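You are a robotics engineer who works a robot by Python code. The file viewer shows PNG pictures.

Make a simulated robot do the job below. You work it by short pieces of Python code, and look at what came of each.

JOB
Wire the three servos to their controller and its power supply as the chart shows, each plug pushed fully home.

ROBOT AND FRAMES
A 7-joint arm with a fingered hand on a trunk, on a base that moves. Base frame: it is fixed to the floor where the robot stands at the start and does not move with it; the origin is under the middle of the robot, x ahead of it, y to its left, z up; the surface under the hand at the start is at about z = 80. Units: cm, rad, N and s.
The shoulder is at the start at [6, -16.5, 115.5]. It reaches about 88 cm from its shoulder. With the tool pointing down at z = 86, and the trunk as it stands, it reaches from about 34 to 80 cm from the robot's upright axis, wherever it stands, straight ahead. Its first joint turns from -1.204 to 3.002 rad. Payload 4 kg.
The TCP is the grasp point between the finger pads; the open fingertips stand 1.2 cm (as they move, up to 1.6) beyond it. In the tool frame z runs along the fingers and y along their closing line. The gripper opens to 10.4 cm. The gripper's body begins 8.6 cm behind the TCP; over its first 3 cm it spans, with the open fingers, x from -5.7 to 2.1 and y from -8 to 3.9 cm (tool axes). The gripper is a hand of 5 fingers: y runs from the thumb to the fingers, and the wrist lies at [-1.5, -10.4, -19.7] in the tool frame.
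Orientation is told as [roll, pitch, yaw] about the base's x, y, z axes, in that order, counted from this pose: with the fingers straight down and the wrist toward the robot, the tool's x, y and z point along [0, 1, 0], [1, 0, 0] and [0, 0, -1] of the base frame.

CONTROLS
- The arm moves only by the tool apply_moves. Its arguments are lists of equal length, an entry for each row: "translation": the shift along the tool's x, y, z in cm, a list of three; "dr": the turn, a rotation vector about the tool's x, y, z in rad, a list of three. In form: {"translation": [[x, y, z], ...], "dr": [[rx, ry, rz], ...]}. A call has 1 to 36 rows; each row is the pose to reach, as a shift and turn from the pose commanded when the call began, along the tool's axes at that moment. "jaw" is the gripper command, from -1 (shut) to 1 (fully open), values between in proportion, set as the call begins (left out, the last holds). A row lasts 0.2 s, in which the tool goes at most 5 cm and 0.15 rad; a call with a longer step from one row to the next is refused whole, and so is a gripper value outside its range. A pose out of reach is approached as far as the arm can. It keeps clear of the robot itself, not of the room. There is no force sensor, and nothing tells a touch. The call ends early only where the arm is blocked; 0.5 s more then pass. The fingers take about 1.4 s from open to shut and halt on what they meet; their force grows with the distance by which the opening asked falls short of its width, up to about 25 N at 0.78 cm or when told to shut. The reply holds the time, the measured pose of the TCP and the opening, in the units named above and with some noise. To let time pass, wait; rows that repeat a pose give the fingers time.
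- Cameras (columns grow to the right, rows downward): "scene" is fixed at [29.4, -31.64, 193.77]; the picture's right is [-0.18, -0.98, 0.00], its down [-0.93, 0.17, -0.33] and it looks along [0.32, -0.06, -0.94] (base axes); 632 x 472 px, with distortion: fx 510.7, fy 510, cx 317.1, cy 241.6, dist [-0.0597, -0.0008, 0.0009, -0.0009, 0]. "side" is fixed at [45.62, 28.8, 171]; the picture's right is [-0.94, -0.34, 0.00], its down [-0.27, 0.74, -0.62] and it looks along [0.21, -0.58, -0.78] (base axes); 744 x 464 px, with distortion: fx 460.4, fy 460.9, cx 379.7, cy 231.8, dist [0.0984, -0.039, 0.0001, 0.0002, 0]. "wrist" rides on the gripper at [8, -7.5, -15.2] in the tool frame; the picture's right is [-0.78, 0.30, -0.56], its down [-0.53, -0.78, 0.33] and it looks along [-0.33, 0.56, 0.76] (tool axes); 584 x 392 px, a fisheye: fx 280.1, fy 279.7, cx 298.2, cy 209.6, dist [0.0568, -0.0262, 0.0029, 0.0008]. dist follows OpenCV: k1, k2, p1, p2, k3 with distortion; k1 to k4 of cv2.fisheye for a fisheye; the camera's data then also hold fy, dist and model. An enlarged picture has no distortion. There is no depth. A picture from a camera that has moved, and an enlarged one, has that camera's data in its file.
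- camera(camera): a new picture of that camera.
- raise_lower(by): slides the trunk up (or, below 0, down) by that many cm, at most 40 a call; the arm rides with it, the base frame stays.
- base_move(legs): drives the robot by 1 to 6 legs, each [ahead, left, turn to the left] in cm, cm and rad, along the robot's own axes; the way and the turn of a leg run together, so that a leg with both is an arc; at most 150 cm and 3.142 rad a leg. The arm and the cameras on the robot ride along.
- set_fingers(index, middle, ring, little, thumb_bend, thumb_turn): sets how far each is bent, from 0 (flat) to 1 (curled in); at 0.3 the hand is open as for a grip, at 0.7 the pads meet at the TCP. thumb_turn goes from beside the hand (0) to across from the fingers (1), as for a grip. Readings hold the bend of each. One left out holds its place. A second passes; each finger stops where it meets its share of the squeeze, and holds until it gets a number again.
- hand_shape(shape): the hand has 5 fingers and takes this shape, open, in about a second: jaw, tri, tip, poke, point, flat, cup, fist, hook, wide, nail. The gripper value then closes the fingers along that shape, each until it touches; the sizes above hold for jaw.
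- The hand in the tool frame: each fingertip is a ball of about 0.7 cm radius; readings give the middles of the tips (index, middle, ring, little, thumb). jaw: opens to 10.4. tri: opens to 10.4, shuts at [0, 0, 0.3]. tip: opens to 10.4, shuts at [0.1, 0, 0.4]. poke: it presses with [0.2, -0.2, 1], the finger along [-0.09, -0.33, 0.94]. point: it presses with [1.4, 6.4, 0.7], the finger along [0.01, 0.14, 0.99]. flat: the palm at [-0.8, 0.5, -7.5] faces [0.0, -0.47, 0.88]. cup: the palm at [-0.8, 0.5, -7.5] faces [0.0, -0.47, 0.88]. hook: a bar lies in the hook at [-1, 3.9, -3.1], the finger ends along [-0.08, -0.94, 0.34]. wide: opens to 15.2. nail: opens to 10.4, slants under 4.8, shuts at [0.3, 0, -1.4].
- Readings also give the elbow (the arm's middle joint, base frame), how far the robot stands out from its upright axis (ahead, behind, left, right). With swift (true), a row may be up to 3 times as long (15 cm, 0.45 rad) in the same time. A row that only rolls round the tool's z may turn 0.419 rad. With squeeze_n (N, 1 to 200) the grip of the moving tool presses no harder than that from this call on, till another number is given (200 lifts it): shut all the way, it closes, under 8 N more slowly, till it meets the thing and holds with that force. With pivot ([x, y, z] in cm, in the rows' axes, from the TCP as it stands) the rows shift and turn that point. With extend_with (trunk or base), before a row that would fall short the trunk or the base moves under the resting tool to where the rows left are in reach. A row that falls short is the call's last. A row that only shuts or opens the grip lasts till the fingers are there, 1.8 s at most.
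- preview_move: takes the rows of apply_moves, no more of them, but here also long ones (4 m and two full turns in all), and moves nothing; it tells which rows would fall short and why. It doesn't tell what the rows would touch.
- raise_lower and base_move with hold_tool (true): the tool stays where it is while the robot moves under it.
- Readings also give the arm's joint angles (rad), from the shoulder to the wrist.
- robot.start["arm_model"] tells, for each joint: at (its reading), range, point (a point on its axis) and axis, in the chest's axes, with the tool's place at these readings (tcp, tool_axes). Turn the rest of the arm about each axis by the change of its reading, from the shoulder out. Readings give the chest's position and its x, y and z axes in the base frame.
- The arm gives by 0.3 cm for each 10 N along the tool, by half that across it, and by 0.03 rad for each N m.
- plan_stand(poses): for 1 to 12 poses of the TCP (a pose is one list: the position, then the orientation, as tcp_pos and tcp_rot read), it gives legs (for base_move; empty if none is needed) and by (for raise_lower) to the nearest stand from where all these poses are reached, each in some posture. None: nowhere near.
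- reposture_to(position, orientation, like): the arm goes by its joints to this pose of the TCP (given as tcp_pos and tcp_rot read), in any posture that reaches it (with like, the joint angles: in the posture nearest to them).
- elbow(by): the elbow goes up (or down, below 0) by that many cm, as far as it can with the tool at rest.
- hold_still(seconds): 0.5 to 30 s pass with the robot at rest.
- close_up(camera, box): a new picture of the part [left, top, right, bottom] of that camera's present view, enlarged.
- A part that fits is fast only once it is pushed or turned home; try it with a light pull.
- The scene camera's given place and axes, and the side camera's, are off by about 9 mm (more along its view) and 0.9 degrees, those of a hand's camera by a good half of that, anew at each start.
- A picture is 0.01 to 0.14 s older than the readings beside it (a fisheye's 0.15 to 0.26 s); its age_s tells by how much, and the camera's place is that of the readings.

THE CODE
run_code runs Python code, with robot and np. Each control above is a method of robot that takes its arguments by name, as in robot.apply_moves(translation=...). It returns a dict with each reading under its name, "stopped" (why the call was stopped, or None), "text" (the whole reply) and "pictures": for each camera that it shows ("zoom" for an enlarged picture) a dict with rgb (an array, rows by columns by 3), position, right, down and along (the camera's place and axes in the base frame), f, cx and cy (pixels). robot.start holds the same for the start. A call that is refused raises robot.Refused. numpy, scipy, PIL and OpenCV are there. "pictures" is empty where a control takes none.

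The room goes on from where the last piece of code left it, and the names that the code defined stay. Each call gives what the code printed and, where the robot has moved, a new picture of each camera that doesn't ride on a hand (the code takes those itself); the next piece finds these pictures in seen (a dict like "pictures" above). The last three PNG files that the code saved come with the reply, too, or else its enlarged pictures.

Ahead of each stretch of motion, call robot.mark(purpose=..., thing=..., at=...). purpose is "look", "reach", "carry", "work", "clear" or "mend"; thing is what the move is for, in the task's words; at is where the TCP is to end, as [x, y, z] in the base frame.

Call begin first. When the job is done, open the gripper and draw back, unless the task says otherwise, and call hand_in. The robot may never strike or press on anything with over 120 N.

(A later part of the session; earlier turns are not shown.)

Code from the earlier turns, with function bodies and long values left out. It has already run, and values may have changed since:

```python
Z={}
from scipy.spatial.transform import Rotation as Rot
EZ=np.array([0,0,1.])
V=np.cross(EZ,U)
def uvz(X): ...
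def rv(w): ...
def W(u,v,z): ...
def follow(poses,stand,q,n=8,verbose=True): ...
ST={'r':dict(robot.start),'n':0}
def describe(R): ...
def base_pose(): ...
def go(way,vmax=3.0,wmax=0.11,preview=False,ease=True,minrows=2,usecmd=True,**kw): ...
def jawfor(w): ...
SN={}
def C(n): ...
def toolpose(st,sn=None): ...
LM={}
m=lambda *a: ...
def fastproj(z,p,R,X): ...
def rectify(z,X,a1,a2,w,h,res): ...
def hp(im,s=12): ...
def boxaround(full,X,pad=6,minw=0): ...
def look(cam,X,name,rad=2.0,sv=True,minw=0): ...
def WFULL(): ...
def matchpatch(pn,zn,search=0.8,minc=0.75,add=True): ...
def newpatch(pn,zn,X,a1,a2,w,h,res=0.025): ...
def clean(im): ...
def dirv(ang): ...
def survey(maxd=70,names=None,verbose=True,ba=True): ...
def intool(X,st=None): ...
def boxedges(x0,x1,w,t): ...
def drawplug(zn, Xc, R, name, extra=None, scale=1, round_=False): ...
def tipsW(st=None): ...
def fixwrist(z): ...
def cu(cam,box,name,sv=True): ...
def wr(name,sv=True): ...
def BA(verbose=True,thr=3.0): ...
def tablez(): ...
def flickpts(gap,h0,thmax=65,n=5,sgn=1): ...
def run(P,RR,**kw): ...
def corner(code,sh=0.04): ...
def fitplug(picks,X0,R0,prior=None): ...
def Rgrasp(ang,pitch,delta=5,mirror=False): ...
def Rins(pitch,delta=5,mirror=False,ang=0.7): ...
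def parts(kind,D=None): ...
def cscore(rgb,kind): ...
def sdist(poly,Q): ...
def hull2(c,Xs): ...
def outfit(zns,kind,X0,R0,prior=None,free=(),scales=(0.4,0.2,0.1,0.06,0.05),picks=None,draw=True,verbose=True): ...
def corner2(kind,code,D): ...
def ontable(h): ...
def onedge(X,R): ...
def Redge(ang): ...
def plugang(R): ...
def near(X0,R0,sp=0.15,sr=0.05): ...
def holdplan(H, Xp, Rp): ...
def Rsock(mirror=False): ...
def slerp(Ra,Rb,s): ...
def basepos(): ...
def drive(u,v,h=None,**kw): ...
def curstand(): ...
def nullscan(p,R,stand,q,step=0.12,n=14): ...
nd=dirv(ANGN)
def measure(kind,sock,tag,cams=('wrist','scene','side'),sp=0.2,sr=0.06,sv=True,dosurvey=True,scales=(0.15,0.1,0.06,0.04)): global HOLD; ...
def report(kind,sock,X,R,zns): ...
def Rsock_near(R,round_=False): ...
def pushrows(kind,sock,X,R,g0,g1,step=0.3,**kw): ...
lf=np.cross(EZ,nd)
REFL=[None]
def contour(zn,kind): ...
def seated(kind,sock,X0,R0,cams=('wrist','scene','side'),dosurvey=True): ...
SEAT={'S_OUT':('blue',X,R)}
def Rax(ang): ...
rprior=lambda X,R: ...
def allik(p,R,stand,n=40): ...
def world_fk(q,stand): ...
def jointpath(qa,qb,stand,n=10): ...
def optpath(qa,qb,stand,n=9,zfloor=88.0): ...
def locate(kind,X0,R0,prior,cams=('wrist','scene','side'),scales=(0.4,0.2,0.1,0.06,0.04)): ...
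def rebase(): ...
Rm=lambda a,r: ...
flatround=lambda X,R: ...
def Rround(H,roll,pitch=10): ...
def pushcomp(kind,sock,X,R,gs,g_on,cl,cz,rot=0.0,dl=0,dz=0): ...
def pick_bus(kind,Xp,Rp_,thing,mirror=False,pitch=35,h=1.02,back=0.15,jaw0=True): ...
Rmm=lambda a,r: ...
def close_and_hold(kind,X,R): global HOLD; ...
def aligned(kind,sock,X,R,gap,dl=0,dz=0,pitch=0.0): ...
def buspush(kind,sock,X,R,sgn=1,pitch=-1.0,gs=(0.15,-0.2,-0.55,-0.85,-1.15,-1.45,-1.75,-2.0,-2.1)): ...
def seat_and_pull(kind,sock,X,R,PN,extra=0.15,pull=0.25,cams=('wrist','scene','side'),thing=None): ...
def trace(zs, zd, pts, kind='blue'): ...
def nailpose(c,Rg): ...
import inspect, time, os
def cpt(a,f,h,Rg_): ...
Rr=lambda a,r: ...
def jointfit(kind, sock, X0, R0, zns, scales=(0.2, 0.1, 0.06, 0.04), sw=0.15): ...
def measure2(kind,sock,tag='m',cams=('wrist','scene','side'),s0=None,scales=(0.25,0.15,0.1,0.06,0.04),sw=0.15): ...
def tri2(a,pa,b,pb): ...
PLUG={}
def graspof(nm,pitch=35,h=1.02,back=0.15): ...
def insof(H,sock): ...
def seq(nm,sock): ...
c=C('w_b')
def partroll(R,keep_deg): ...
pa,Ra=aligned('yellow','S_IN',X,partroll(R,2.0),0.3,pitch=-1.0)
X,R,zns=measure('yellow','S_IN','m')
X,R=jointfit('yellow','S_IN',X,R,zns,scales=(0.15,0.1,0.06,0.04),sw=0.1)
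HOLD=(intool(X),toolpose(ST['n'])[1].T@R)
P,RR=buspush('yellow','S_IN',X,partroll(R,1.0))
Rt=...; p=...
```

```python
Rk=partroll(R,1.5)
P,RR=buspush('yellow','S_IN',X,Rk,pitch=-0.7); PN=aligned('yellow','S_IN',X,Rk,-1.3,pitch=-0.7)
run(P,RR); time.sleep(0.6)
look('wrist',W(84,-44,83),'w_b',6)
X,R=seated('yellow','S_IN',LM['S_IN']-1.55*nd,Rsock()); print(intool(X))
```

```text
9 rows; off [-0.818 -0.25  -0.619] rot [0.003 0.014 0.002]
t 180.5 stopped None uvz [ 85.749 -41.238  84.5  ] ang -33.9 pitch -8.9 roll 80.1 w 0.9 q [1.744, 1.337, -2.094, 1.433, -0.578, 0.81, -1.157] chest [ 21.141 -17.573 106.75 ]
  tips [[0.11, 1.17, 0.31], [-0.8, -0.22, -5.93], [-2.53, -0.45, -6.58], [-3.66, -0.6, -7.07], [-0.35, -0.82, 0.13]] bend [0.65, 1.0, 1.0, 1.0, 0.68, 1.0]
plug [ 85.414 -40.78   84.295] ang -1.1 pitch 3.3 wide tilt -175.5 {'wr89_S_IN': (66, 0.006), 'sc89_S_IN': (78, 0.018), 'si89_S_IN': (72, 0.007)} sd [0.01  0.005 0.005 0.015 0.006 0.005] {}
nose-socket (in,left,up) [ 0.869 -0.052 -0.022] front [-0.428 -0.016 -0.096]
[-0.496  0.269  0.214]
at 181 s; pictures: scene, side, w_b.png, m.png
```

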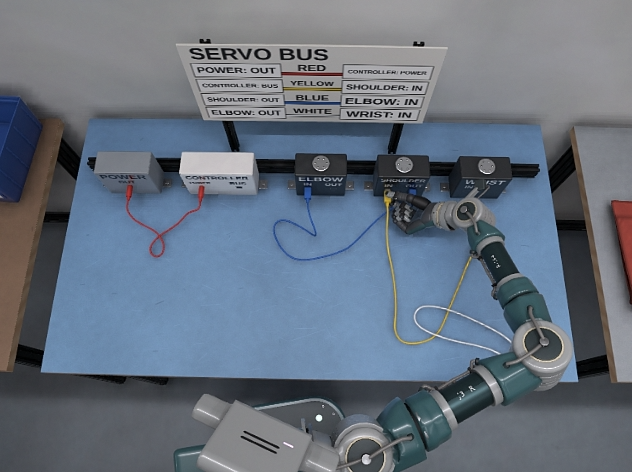

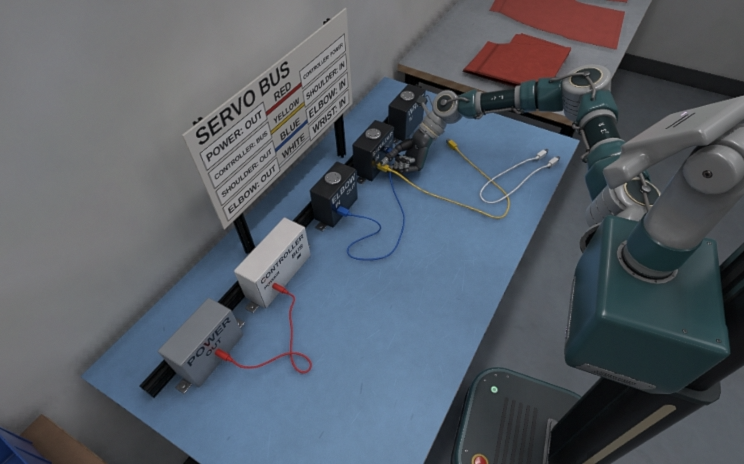

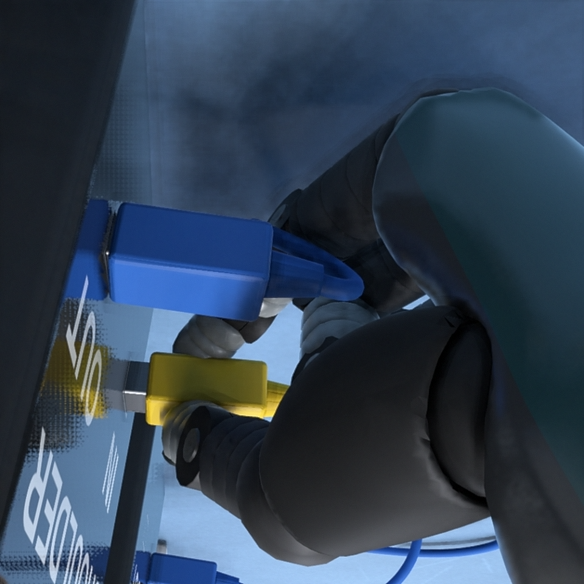

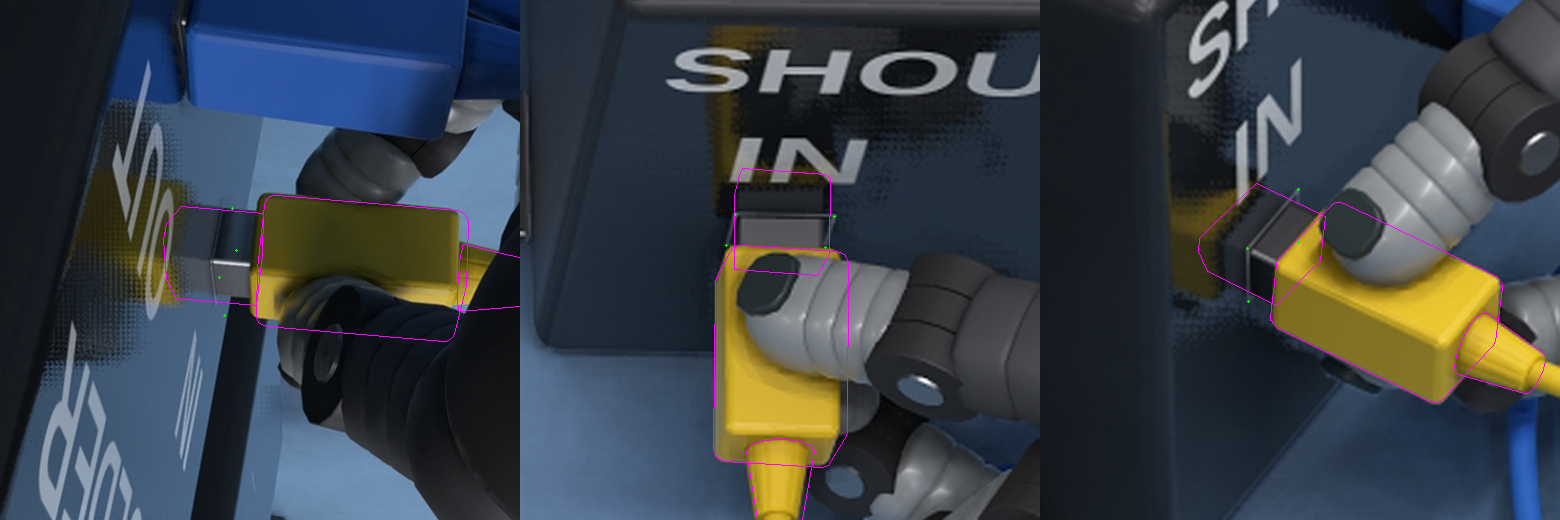

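```python
n=ST['n']; print(SN.get(n)); zns=['%s%d_S_IN'%(c,n) for c in('wr','sc','si')]
REFL[0]=(X,R,LM['S_IN'])
X,R=jointfit('yellow','S_IN',LM['S_IN']-1.85*nd-0.1*EZ,Rsock(),zns,scales=(0.25,0.15,0.1,0.06,0.04),sw=0.15); REFL[0]=None
print('tips in plug',(tipsW()[[0,4]]-X)@np.array([nd,lf,EZ]).T)
look('wrist',LM['S_OUT']-1.0*nd,'w_b',2.5)
```

```text
None
plug [ 85.4   -40.725  84.371] ang -1.3 pitch 3.2 tilt 178.2 {'wr89_S_IN': (95, 0.007), 'sc89_S_IN': (81, 0.006), 'si89_S_IN': (73, 0.008)} sd [0.009 0.008 0.012 0.017 0.006 0.003 0.022 0.111 0.05 ] hand offset [-0.148 -0.068  0.174]
in hand [-0.439  0.346  0.397]
nose-socket (in,left,up) [ 0.856 -0.005  0.048] front [-0.442  0.035 -0.024]
tips in plug [[ 0.259 -0.36  -0.89 ]
 [ 0.123 -0.298  1.155]]
at 181 s; pictures: m.png, w_b.png
```

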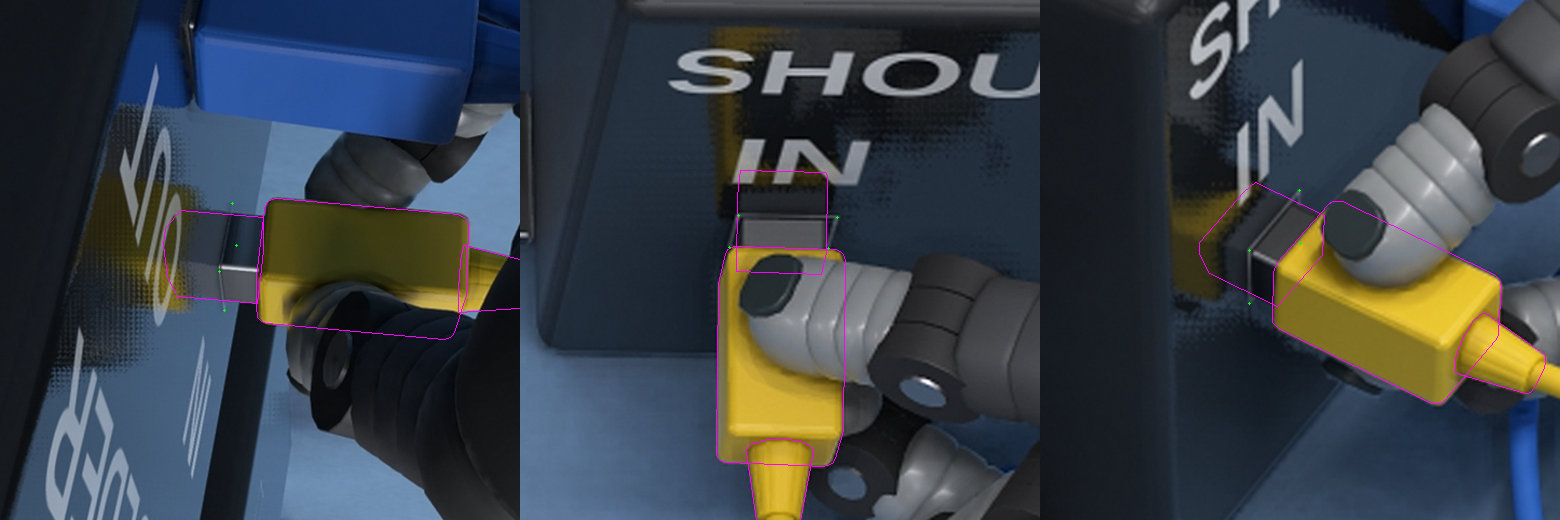

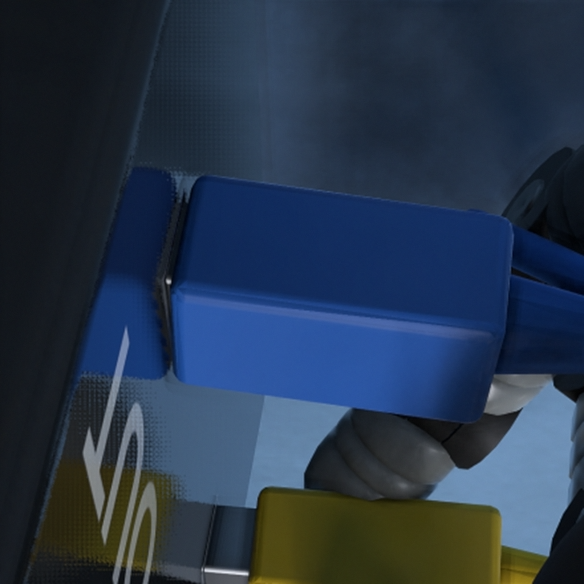

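```python
def nudge(steps):
    # steps: (forward, left, up, nose-down deg) about the held plug
    p0,R0=base_pose(); P=[];RR=[]
    for f,l,u,d in steps:
        c=p0+R0@HOLD[0]; dR=rv(lf*np.radians(d)); P.append(c+dR@(p0-c)+f*nd+l*lf+u*EZ); RR.append(dR@R0)
    return run(np.array(P),np.array(RR))
nudge([(0.0,-0.04,0.13,1.0),(0.03,-0.08,0.27,2.0)]); time.sleep(0.6)
def seated2(kind,sock,g=0.1,cams=('wrist','scene','side'),s0=None,Rg0=None):
    got=survey(maxd=48,verbose=False) if 'wrist' in cams else []; n=ST['n']
    if n not in SN and s0 is not None: SN[n]=s0.copy()
    X0=LM[sock]-(1.4+g)*nd; R0=Rsock() if Rg0 is None else Rg0; zns=[]
    for cam in cams:
        zn='%s%d_%s'%(cam[:2],n,sock)
        if zn in Z or look(cam,X0+1.2*nd,zn,4.2,False) is not None: zns.append(zn)
    REFL[0]=(X0,R0,LM[sock])
    try: X,R=jointfit(kind,sock,X0,R0,zns,scales=(0.3,0.2,0.15,0.1,0.06,0.04),sw=0.15)
    finally: REFL[0]=None
    print('tips in plug',(tipsW()[[0,4]]-X)@np.array([nd,lf,EZ]).T); return X,R
sprev=SN[ST['n']-1].copy()
X,R=seated2('yellow','S_IN',0.2,s0=sprev)
```

```text
2 rows; off [-0.534 -0.351 -0.738] rot [0.002 0.015 0.003]
t 181.5 stopped None uvz [ 86.071 -41.419  84.66 ] ang -34.1 pitch -10.5 roll 78.1 w 0.89 q [1.758, 1.321, -2.096, 1.408, -0.588, 0.85, -1.119] chest [ 21.288 -17.696 106.81 ]
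  tips [[0.11, 1.33, 0.4], [-0.8, -0.22, -5.93], [-2.53, -0.45, -6.58], [-3.66, -0.6, -7.07], [-0.4, -0.72, 0.03]] bend [0.65, 1.0, 1.0, 1.0, 0.68, 1.0]
plug [ 85.778 -40.755  84.477] ang -1.2 pitch 1.4 tilt 178.4 {'wr90_S_IN': (101, 0.006), 'sc90_S_IN': (53, 0.005), 'si90_S_IN': (46, 0.006)} sd [0.01  0.012 0.014 0.018 0.007 0.005 0.02  0.089 0.041] hand offset [-0.045 -0.081  0.239]
in hand [-0.536  0.479  0.528]
nose-socket (in,left,up) [ 1.237 -0.034  0.071] front [-0.062  0.004  0.039]
tips in plug [[ 0.278 -0.449 -0.938]
 [ 0.082 -0.515  1.196]]
at 181 s; pictures: scene, side, m.png
```

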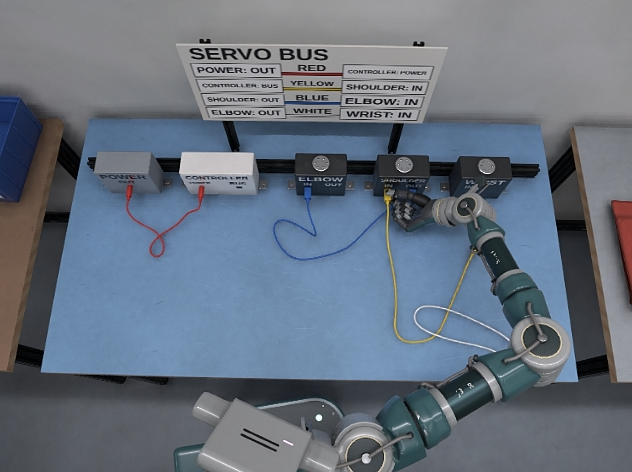

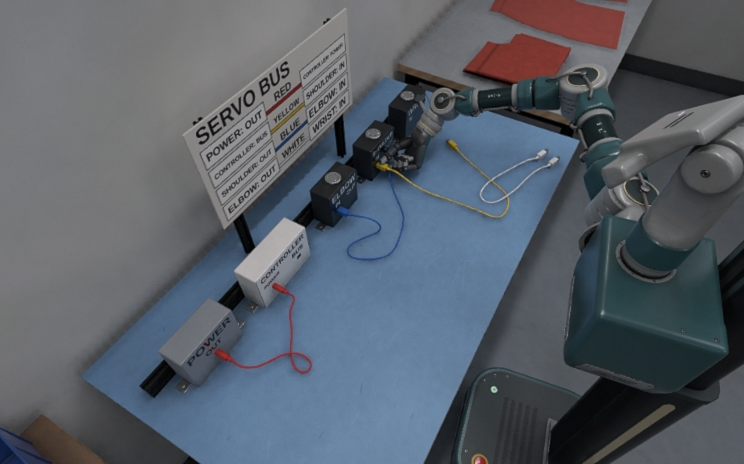

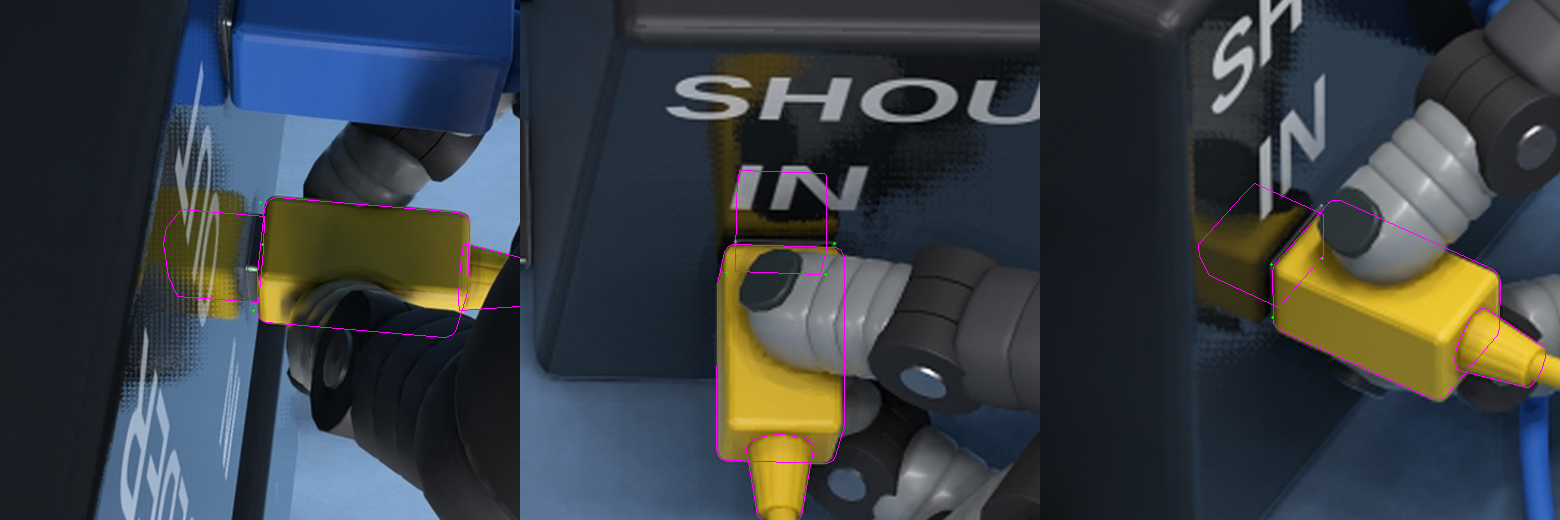

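```python
sprev=SN[ST['n']].copy()
nudge([(0.1,-0.02,0.07,0.0),(0.2,-0.04,0.14,0.0)]); time.sleep(0.6)
X,R=seated2('yellow','S_IN',0.0,s0=sprev)
```

```text
2 rows; off [-0.768 -0.299 -0.668] rot [0.002 0.019 0.002]
t 182.0 stopped None uvz [ 86.037 -41.405  84.87 ] ang -34.2 pitch -10.6 roll 77.9 w 0.9 q [1.758, 1.316, -2.096, 1.401, -0.586, 0.855, -1.117] chest [ 21.28  -17.708 106.81 ]
  tips [[0.01, 1.32, 0.39], [-0.8, -0.22, -5.93], [-2.53, -0.45, -6.58], [-3.66, -0.6, -7.07], [-0.4, -0.72, 0.03]] bend [0.65, 1.0, 1.0, 1.0, 0.68, 1.0]
plug [ 85.87  -40.791  84.492] ang -1.0 pitch 0.5 tilt 177.3 {'wr91_S_IN': (88, 0.007), 'sc91_S_IN': (52, 0.006), 'si91_S_IN': (48, 0.007)} sd [0.01  0.015 0.015 0.018 0.008 0.007 0.02  0.111 0.048] hand offset [ 0.079 -0.119  0.069]
in hand [-0.523  0.503  0.523]
nose-socket (in,left,up) [ 1.33  -0.062  0.044] front [ 0.031 -0.028  0.032]
tips in plug [[ 0.186 -0.391 -0.884]
 [ 0.084 -0.502  1.222]]
at 182 s; pictures: scene, side, m.png
```

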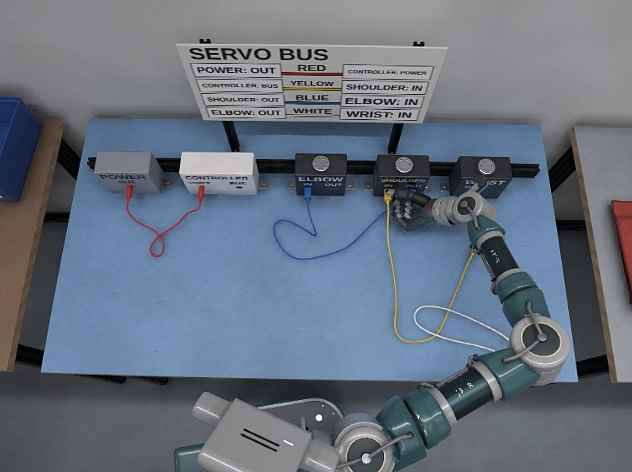

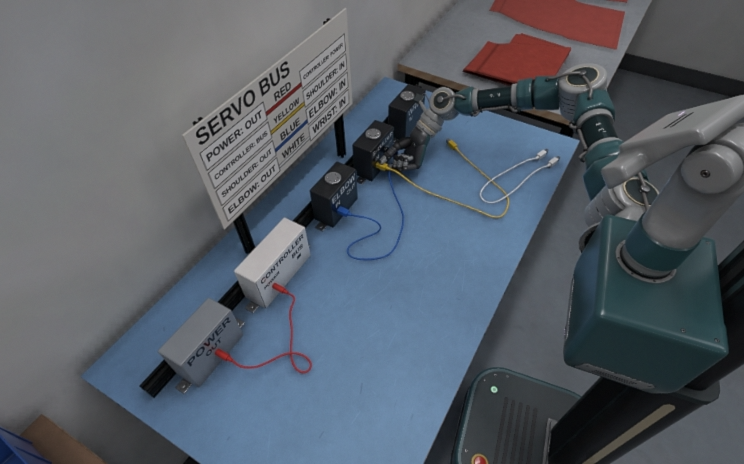

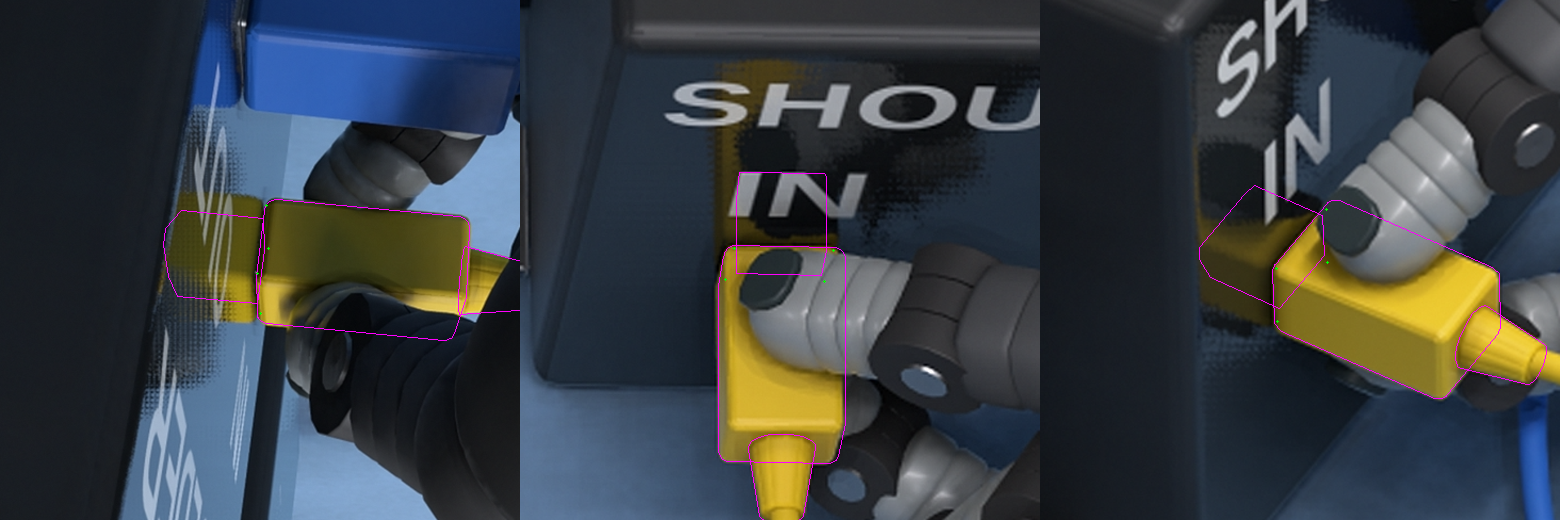

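```python
def lightpull(kind,sock,PN,slip=0.08,pull=0.25,lat=0.0,name=None):
    p0,R0=base_pose(); pn_=PN[0]+slip*nd+0.04*EZ+lat*lf; s0=SN.get(ST['n'])
    robot.mark(purpose='work',thing='%s cable plug in %s (light pull to check it)'%(kind,name or sock),at=(pn_-pull*nd).tolist())
    Rn=slerp(R0,PN[1],0.5)
    run(np.array([(p0+pn_)/2,pn_,pn_-pull*nd]),np.array([slerp(R0,Rn,0.5),Rn,Rn])); time.sleep(0.6)
    return seated2(kind,sock,0.0,s0=s0)
X,R=lightpull('yellow','S_IN',PN,lat=-0.08,name='SHOULDER IN')
```

```text
3 rows; off [ 0.139  0.04  -0.182] rot [-0.     0.008 -0.001]
t 183.1 stopped None uvz [ 85.733 -41.313  84.69 ] ang -34.1 pitch -8.4 roll 80.6 w 0.69 q [1.744, 1.354, -2.084, 1.454, -0.595, 0.798, -1.15] chest [ 21.539 -17.677 106.73 ]
  tips [[0.22, 1.27, 0.31], [-0.77, -0.15, -6.03], [-2.53, -0.45, -6.58], [-3.66, -0.6, -7.07], [-0.14, -0.93, 0.2]] bend [0.66, 1.0, 1.0, 1.0, 0.68, 1.0]
plug [ 85.861 -40.754  84.474] ang -0.6 pitch 1.3 tilt 178.0 {'wr92_S_IN': (88, 0.008), 'sc92_S_IN': (52, 0.004), 'si92_S_IN': (56, 0.005)} sd [0.008 0.011 0.013 0.018 0.007 0.005 0.024 0.124 0.058] hand offset [ 0.081 -0.108  0.126]
in hand [-0.281  0.343  0.606]
nose-socket (in,left,up) [ 1.321 -0.007  0.065] front [0.022 0.018 0.035]
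tips in plug [[ 0.094 -0.506 -0.966]
 [ 0.095 -0.443  1.265]]
at 183 s; pictures: scene, side, m.png
```

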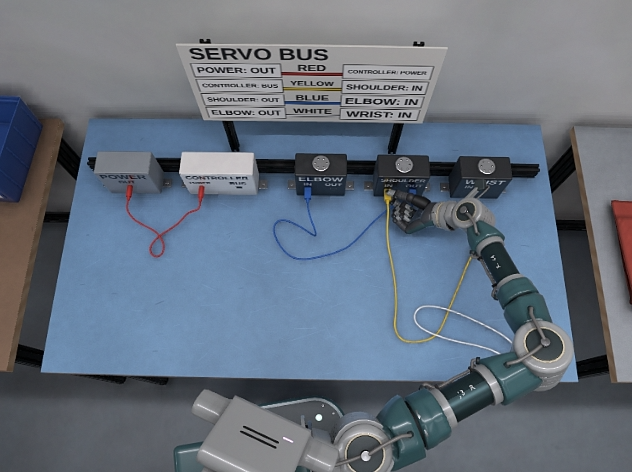

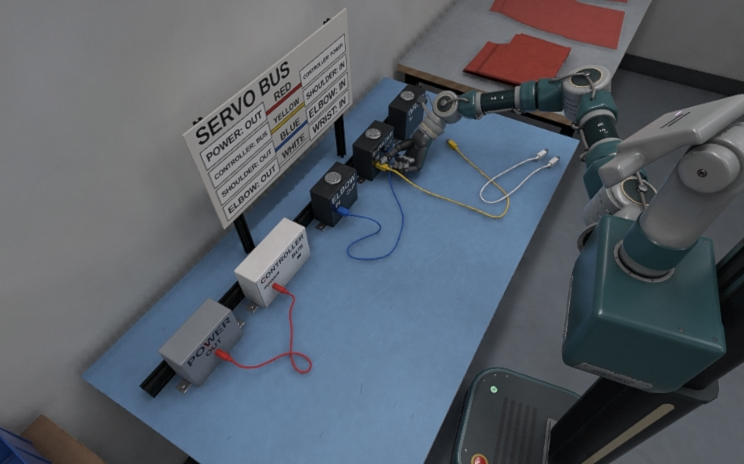

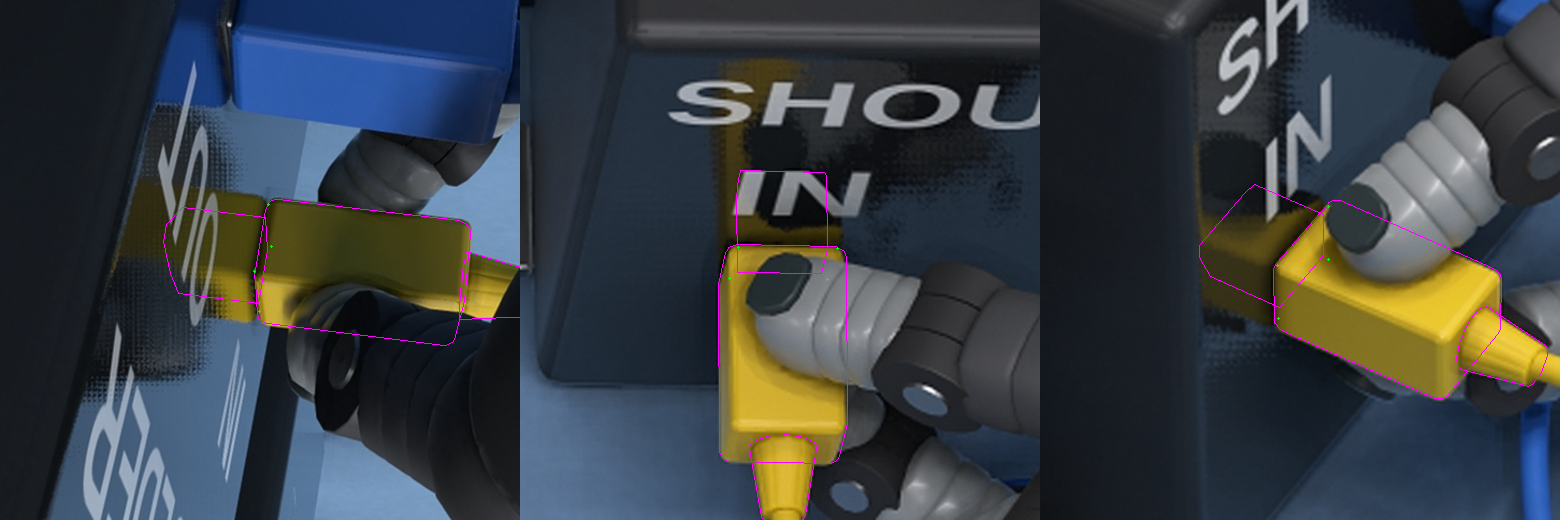

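```python
SEAT['S_IN']=('yellow',X,R)
look('wrist',LM['S_OUT']-0.5*nd,'w_b',1.8)
kind,Xp,Rp_=PLUG['y2']
X,R=locate('yellow',Xp,Rp_,onedge,cams=('side',),scales=(0.6,0.4,0.2,0.1,0.06,0.04)); PLUG['y2']=(kind,X,R)
look('side',W(62,-57,80.3),'d_right',22)
print(uvz(SEAT['S_OUT'][1]),plugang(SEAT['S_OUT'][2]))
```

```text
plug [ 74.467 -61.965  80.833] ang -27.1 pitch -0.5 wide tilt 89.9 {'si92_loc': (102, 0.004)} sd [0.015 0.048 0.04  0.015 0.015 0.012] {}
[ 85.89  -46.682  84.562] -1.4334103202331836
at 183 s; pictures: w_b.png, fit.png, d_right.png
```

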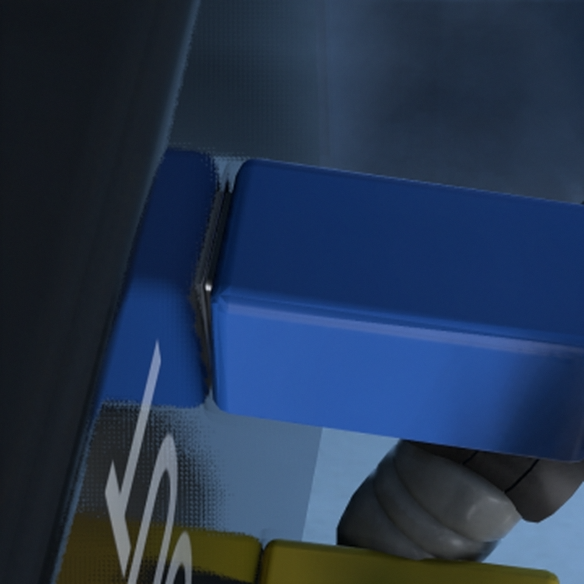

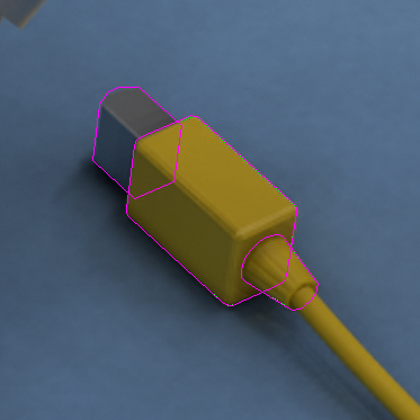

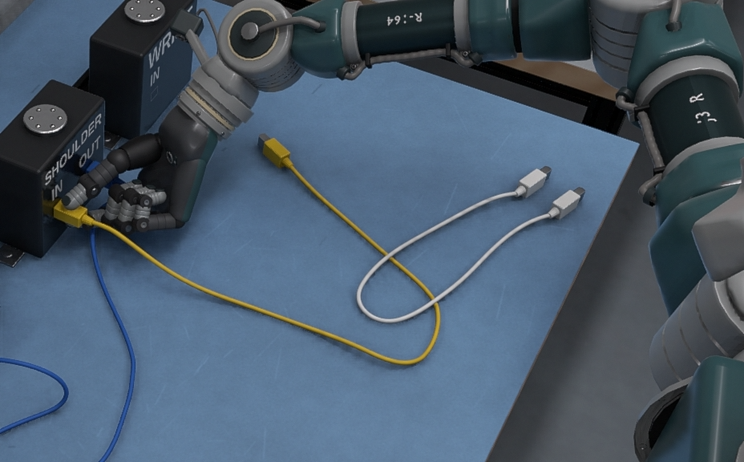

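```python
kind,Xp,Rp_=PLUG['y2']; PLUG['y2']=(kind,W(74.49,-62.02,80.8),Rp_)
pg,Rg,a,H=graspof('y2',h=0.98)
p0,R0=base_pose(); p0=p0+0.25*nd
way=[(p0-2.2*nd-1.5*lf+0.15*EZ,R0),(p0-5.5*nd-2.6*lf+1.5*EZ,R0),(W(75,-49,90),Rmm(-8,52)),(W(72.5,-57,88.5),Rmm(-22,12)),(pg-3.0*Rg[:,2]+0.6*EZ,Rg),(pg,Rg)]
go(way,vmax=2.4,wmax=0.13,preview=True)
robot.mark(purpose='clear',thing='yellow cable plug in SHOULDER IN',at=way[1][0].tolist())
run(np.array([p0]),np.array([R0]),jaw=jawfor(2.6))
robot.mark(purpose='reach',thing='second plug of the yellow cable',at=pg.tolist())
go(way,vmax=2.4,wmax=0.13)
time.sleep(0.6); survey(verbose=False)
X,R=locate('yellow',Xp,Rp_,onedge,cams=('wrist','scene'),scales=(0.3,0.2,0.1,0.06,0.04)); print('tips in plug',(tipsW()[[0,4]]-X)@R)
Xy,Ry=X,R
Xb,Rb=seated('blue','S_OUT',LM['S_OUT']-1.4*nd,Rsock(),cams=('scene','side'))
```

```text
21 rows; every row is in reach
fingertips at the last pose, as now bent (base frame): [[60.0, -76.2, 81.0], [57.8, -72.0, 85.5], [56.6, -70.7, 85.0], [55.8, -69.7, 84.7], [61.1, -74.4, 80.8]]
1 rows; off [-0.065  0.118 -0.382] rot [-0.001  0.009  0.001]
t 184.5 stopped None uvz [ 85.779 -41.232  84.49 ] ang -34.0 pitch -8.4 roll 80.6 w 2.86 q [1.735, 1.344, -2.082, 1.438, -0.585, 0.805, -1.159] chest [ 21.407 -17.581 106.84 ]
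  tips [[-0.02, 2.31, 0.38], [-0.85, -0.43, -4.77], [-2.53, -0.66, -5.52], [-3.79, -0.85, -6.16], [0.0, -2.09, 0.39]] bend [0.57, 0.93, 0.95, 0.96, 0.58, 1.0]
21 rows; off [-0.257  0.152  0.162] rot [-0.002  0.004  0.001]
t 189.2 stopped None uvz [ 73.852 -61.695  81.39 ] ang -26.9 pitch 34.9 roll -4.3 w 2.43 q [1.536, 1.391, -1.873, 1.883, -2.423, 1.817, -0.127] chest [ 21.137 -17.553 107.18 ]
  tips [[0.02, 2.09, 0.51], [-0.85, -0.46, -4.79], [-2.53, -0.66, -5.52], [-3.79, -0.85, -6.16], [0.03, -1.91, 0.31]] bend [0.59, 0.93, 0.95, 0.96, 0.6, 1.0]
plug [ 74.475 -62.     80.813] ang -26.9 pitch -0.2 wide tilt 90.2 {'wr94_loc': (175, 0.004), 'sc94_loc': (54, 0.005)} sd [0.009 0.012 0.019 0.014 0.014 0.008] {}
tips in plug [[-0.499  0.252  2.128]
 [-0.392  0.103 -1.873]]
plug [ 85.907 -46.687  84.417] ang -2.4 pitch 1.3 wide tilt 178.4 {'sc94_S_OUT': (194, 0.009), 'si94_S_OUT': (185, 0.01)} sd [0.011 0.008 0.012 0.014 0.011 0.006] {}
nose-socket (in,left,up) [ 1.311 -0.05   0.003] front [ 0.013  0.015 -0.028]
at 189 s; pictures: scene, side, fit.png, m.png
```

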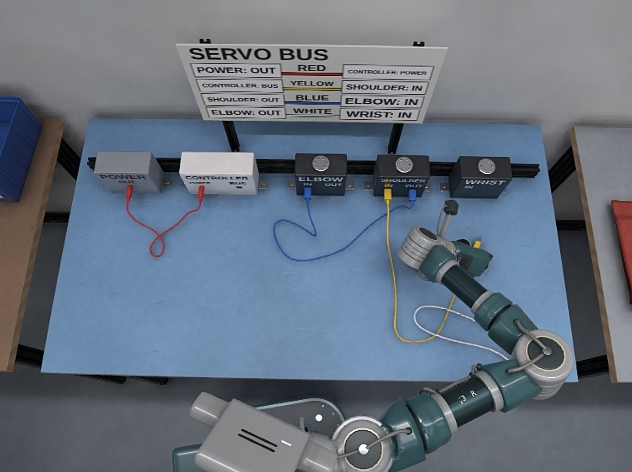

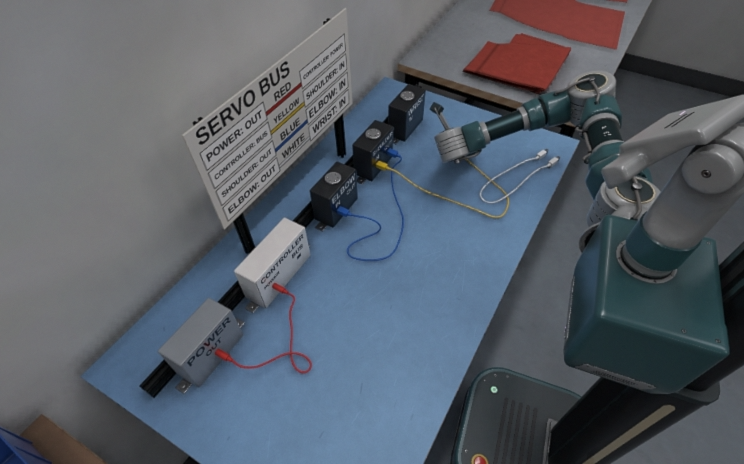

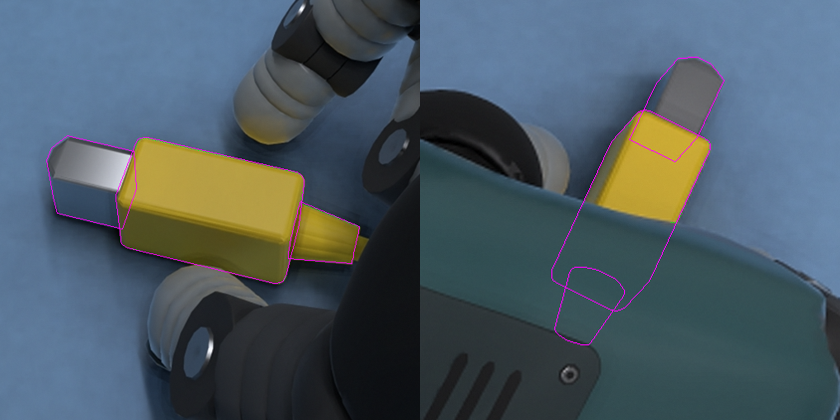

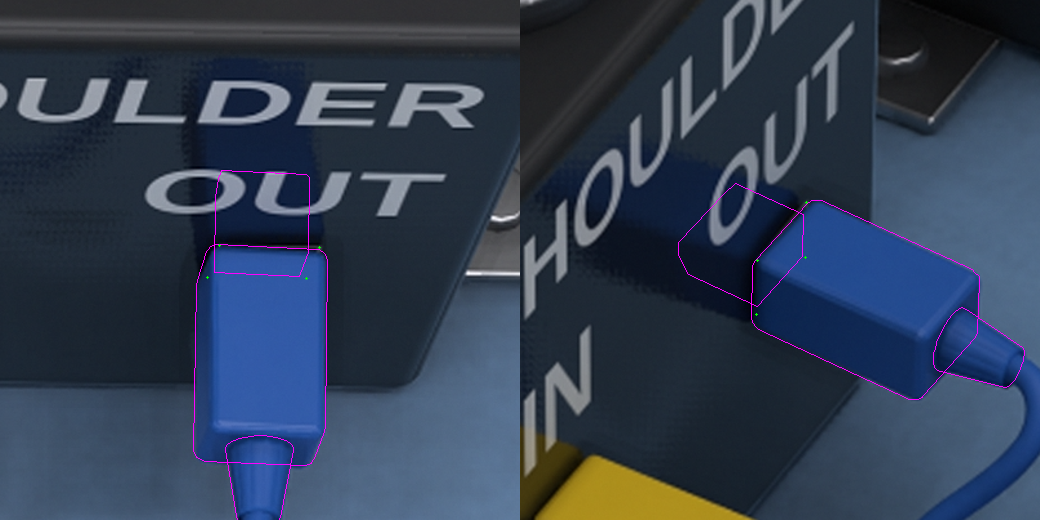

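```python
def closeon(kind,X,R,back=0.2,up=0.17,cams=('wrist','scene')):
    global HOLD
    t=((tipsW()[[0,4]]-X)@R).mean(0); d=R@(np.array([-back,up,0])-t); print('shift',uvz(d))
    p0,R0=base_pose()
    run(np.array([p0+d]),np.array([R0]),jaw=-1,squeeze_n=25)
    time.sleep(0.8); survey(verbose=False)
    X,R=locate(kind,X,R,near(X,R,0.3,0.1),cams=cams,scales=(0.3,0.2,0.1,0.06,0.04)); print('tips in plug',(tipsW()[[0,4]]-X)@R)
    HOLD=(intool(X),toolpose(ST['n'])[1].T@R); print(HOLD); return X,R
X,R=closeon('yellow',Xy,Ry)
rebase(); p0,R0=base_pose()
pi,Ri=holdplan(HOLD,LM['C_BUS']-1.4*nd,Rsock()); pre=pi-3.1*nd+0.4*EZ; print(uvz(pi))
way=[(p0+2.5*EZ-0.5*Rg[:,2]+0.5*V,R0),(W(71,-50,86),Rmm(-14,3)),(W(71.5,-34,87.5),Rmm(0,20)),(W(74,-17,88.5),Rmm(4,58)),(pi-6.0*nd+1.6*EZ-1.5*lf,Ri),(pre,Ri)]
follow([('w',p,R) for p,R in way],curstand(),np.array(ST['r']['joint angles']))
go(way+[(pi+0.7*nd,Ri)],vmax=3.2,wmax=0.12,preview=True);
```

```text
shift [ 0.276  0.003 -0.008]
1 rows; off [-0.149  0.215  0.13 ] rot [-0.     0.002  0.001]
t 189.9 stopped None uvz [ 74.236 -61.629  81.35 ] ang -27.0 pitch 34.9 roll -4.2 w 1.34 q [1.534, 1.384, -1.871, 1.871, -2.421, 1.812, -0.131] chest [ 21.176 -17.545 107.17 ]
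  tips [[0.11, 1.22, 0.39], [-0.85, -0.46, -4.79], [-2.53, -0.66, -5.52], [-3.79, -0.85, -6.16], [0.22, -1.55, 0.3]] bend [0.65, 0.93, 0.95, 0.96, 0.63, 1.0]
plug [ 74.597 -61.781  81.098] ang -25.4 pitch 2.1 wide tilt 86.8 {'wr95_loc': (94, 0.008), 'sc95_loc': (55, 0.005)} sd [0.011 0.028 0.031 0.034 0.022 0.015] {}
tips in plug [[-0.214 -0.061  1.278]
 [ 0.041  0.018 -1.482]]
(array([ 0.255, -0.069,  0.379]), array([[ 0.841,  0.539,  0.053],
       [-0.076,  0.02 ,  0.997],
       [ 0.536, -0.842,  0.058]]))
[85.141 -5.496 84.446]
w        [ 1.48  1.39 -1.74  1.9  -2.41  1.88 -0.18] err 0.00 worst 0.00 margin 0.13 j6 elbow z 106
w        [ 1.62  1.35 -1.84  2.22 -2.36  1.96 -0.08] err 0.00 worst 0.00 margin 0.04 j6 elbow z 107
w        [ 1.81  1.11 -1.91  2.32 -2.11  1.77  0.14] err 0.00 worst 0.00 margin 0.19 j4 elbow z 111
w        [ 1.54  0.98 -1.57  2.19 -1.99  1.31  0.3 ] err 0.00 worst 0.00 margin 0.32 j4 elbow z 107
w        [ 1.08  0.85 -1.25  1.94 -2.07  0.77  0.31] err 0.00 worst 0.00 margin 0.57 j4 elbow z 97
w        [ 1.09  0.77 -1.27  1.81 -2.03  0.75  0.24] err 0.00 worst 0.00 margin 0.71 j4 elbow z 96
26 rows; every row is in reach
fingertips at the last pose, as now bent (base frame): [[83.4, -22.1, 82.9], [79.4, -25.1, 84.8], [77.7, -24.6, 85.3], [76.3, -24.3, 85.5], [83.7, -22.2, 85.6]]
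at 190 s; pictures: scene, side, fit.png
```

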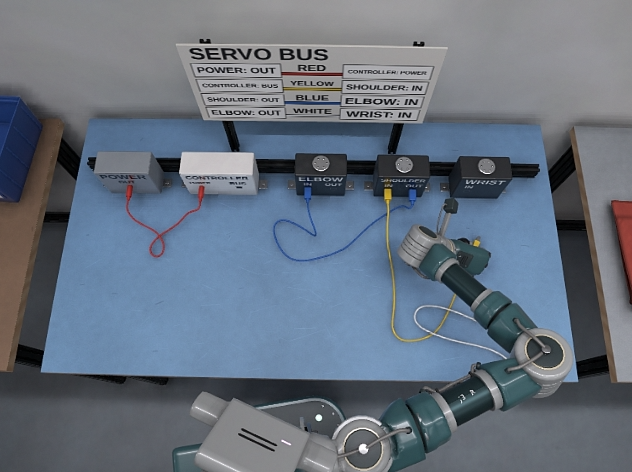

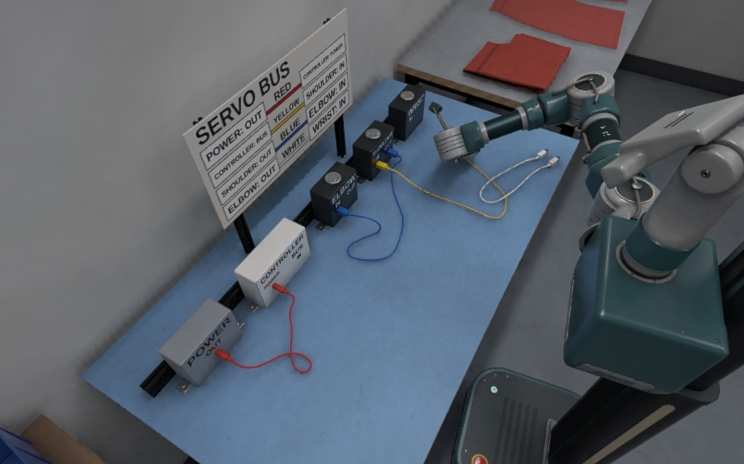

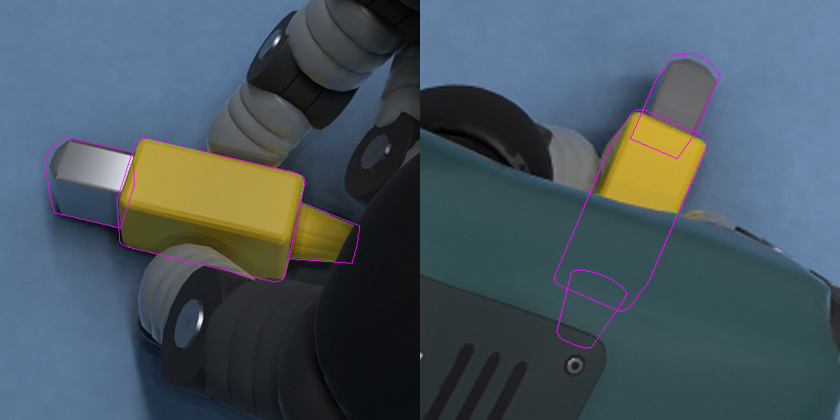

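```python
robot.mark(purpose='carry',thing='yellow cable plug to CONTROLLER BUS',at=pi.tolist())
go(way,vmax=3.0,wmax=0.12)
time.sleep(0.6)
X,R,zns=measure2('yellow','C_BUS',scales=(0.4,0.3,0.2,0.1,0.06,0.04))
```

```text
25 rows; off [ 0.084 -0.174 -0.376] rot [-0.001  0.003  0.   ]
t 195.9 stopped None uvz [82.125 -5.696 84.47 ] ang -32.2 pitch -3.1 roll 85.3 w 0.6 q [1.211, 0.796, -1.422, 1.824, -2.028, 0.677, 0.318] chest [ 21.477 -17.312 107.01 ]
  tips [[0.08, 1.06, 0.39], [-0.9, -0.29, -5.89], [-2.46, -0.43, -6.6], [-3.71, -0.55, -7.1], [0.07, -1.32, 0.33]] bend [0.67, 1.0, 1.0, 1.0, 0.66, 1.0]
patches 5
plug [82.588 -5.119 84.52 ] ang 3.5 pitch -1.5 tilt -179.1 {'wr96_m': (109, 0.007), 'sc96_m': (129, 0.016), 'si96_m': (91, 0.006)} sd [0.011 0.006 0.013 0.014 0.005 0.004 0.017 0.035 0.022] hand offset [ 0.007  0.093 -0.05 ]
in hand [ 0.12  -0.148  0.645]
nose-socket (in,left,up) [-1.676  0.358 -0.026] front [-2.974  0.29   0.007]
shift [-0.135 -0.078  0.265]
at 196 s; pictures: scene, side, m.png
```

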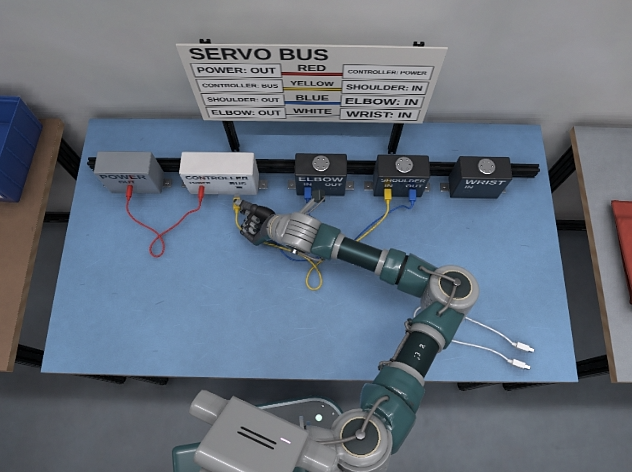

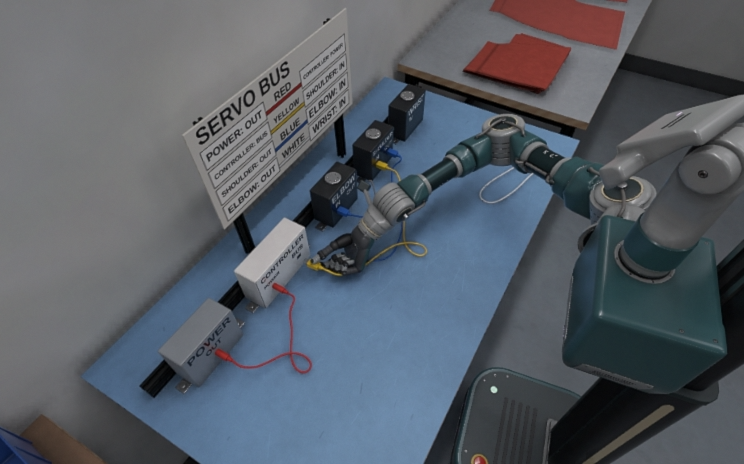

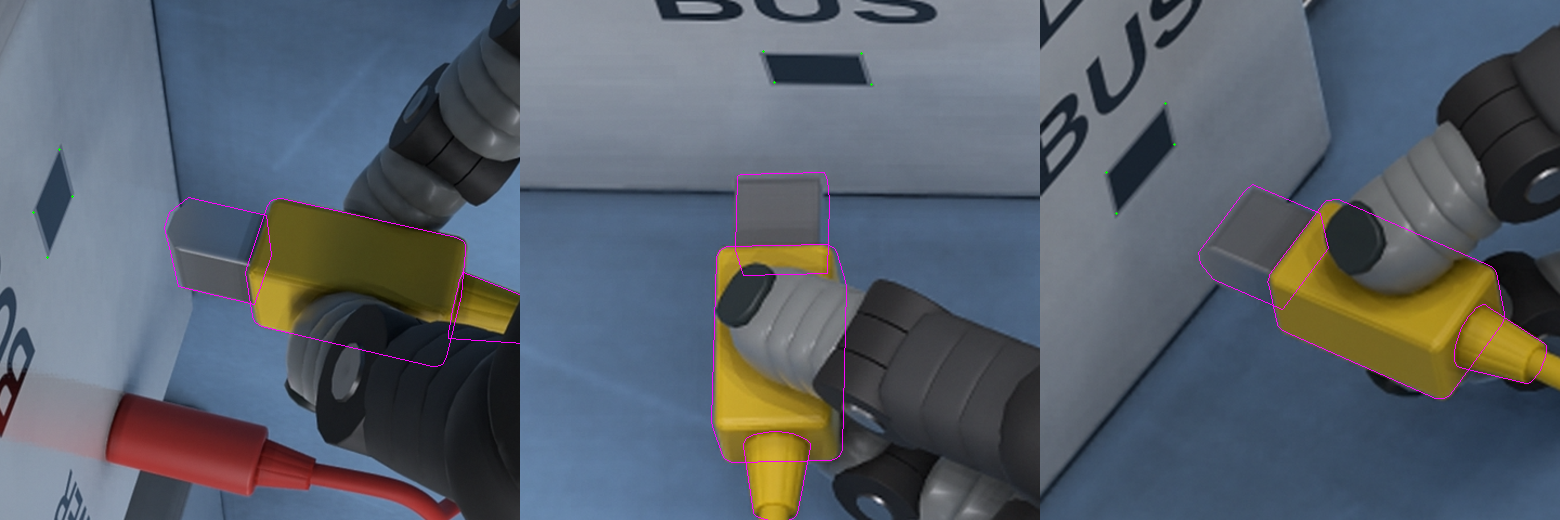

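```python
HOLD=(intool(X),toolpose(ST['n'])[1].T@R); sprev=SN[ST['n']].copy()
pa,Ra=aligned('yellow','C_BUS',X,R,0.3,pitch=-1.0); print(describe(Ra))
robot.mark(purpose='work',thing='yellow cable plug into CONTROLLER BUS',at=aligned('yellow','C_BUS',X,R,-1.3)[0].tolist())
go([(pa,Ra)],vmax=0.7,wmax=0.04)
time.sleep(0.6)
X,R,zns=measure2('yellow','C_BUS',s0=sprev)
```

```text
ang -35.1 pitch -2.1 roll 85.6
4 rows; off [ 0.092 -0.171 -0.432] rot [ 0.002  0.005 -0.002]
t 197.1 stopped None uvz [83.484 -5.866 84.42 ] ang -35.3 pitch -2.4 roll 85.4 w 0.6 q [1.211, 0.778, -1.412, 1.803, -2.086, 0.705, 0.38] chest [ 21.485 -17.301 107.01 ]
  tips [[0.08, 1.06, 0.39], [-0.9, -0.29, -5.89], [-2.46, -0.43, -6.6], [-3.71, -0.55, -7.1], [0.07, -1.32, 0.33]] bend [0.67, 1.0, 1.0, 1.0, 0.66, 1.0]
patches 5
plug [83.974 -5.385 84.53 ] ang 0.6 pitch -0.9 tilt -179.5 {'wr97_m': (106, 0.007), 'sc97_m': (105, 0.013), 'si97_m': (80, 0.008)} sd [0.011 0.006 0.013 0.014 0.005 0.004 0.018 0.034 0.022] hand offset [ 0.005 -0.052  0.05 ]
in hand [ 0.089 -0.115  0.707]
nose-socket (in,left,up) [-0.289 -0.054  0.01 ] front [-1.589 -0.058  0.03 ]
shift [-0.031  0.033  0.063]
at 197 s; pictures: scene, side, m.png
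```

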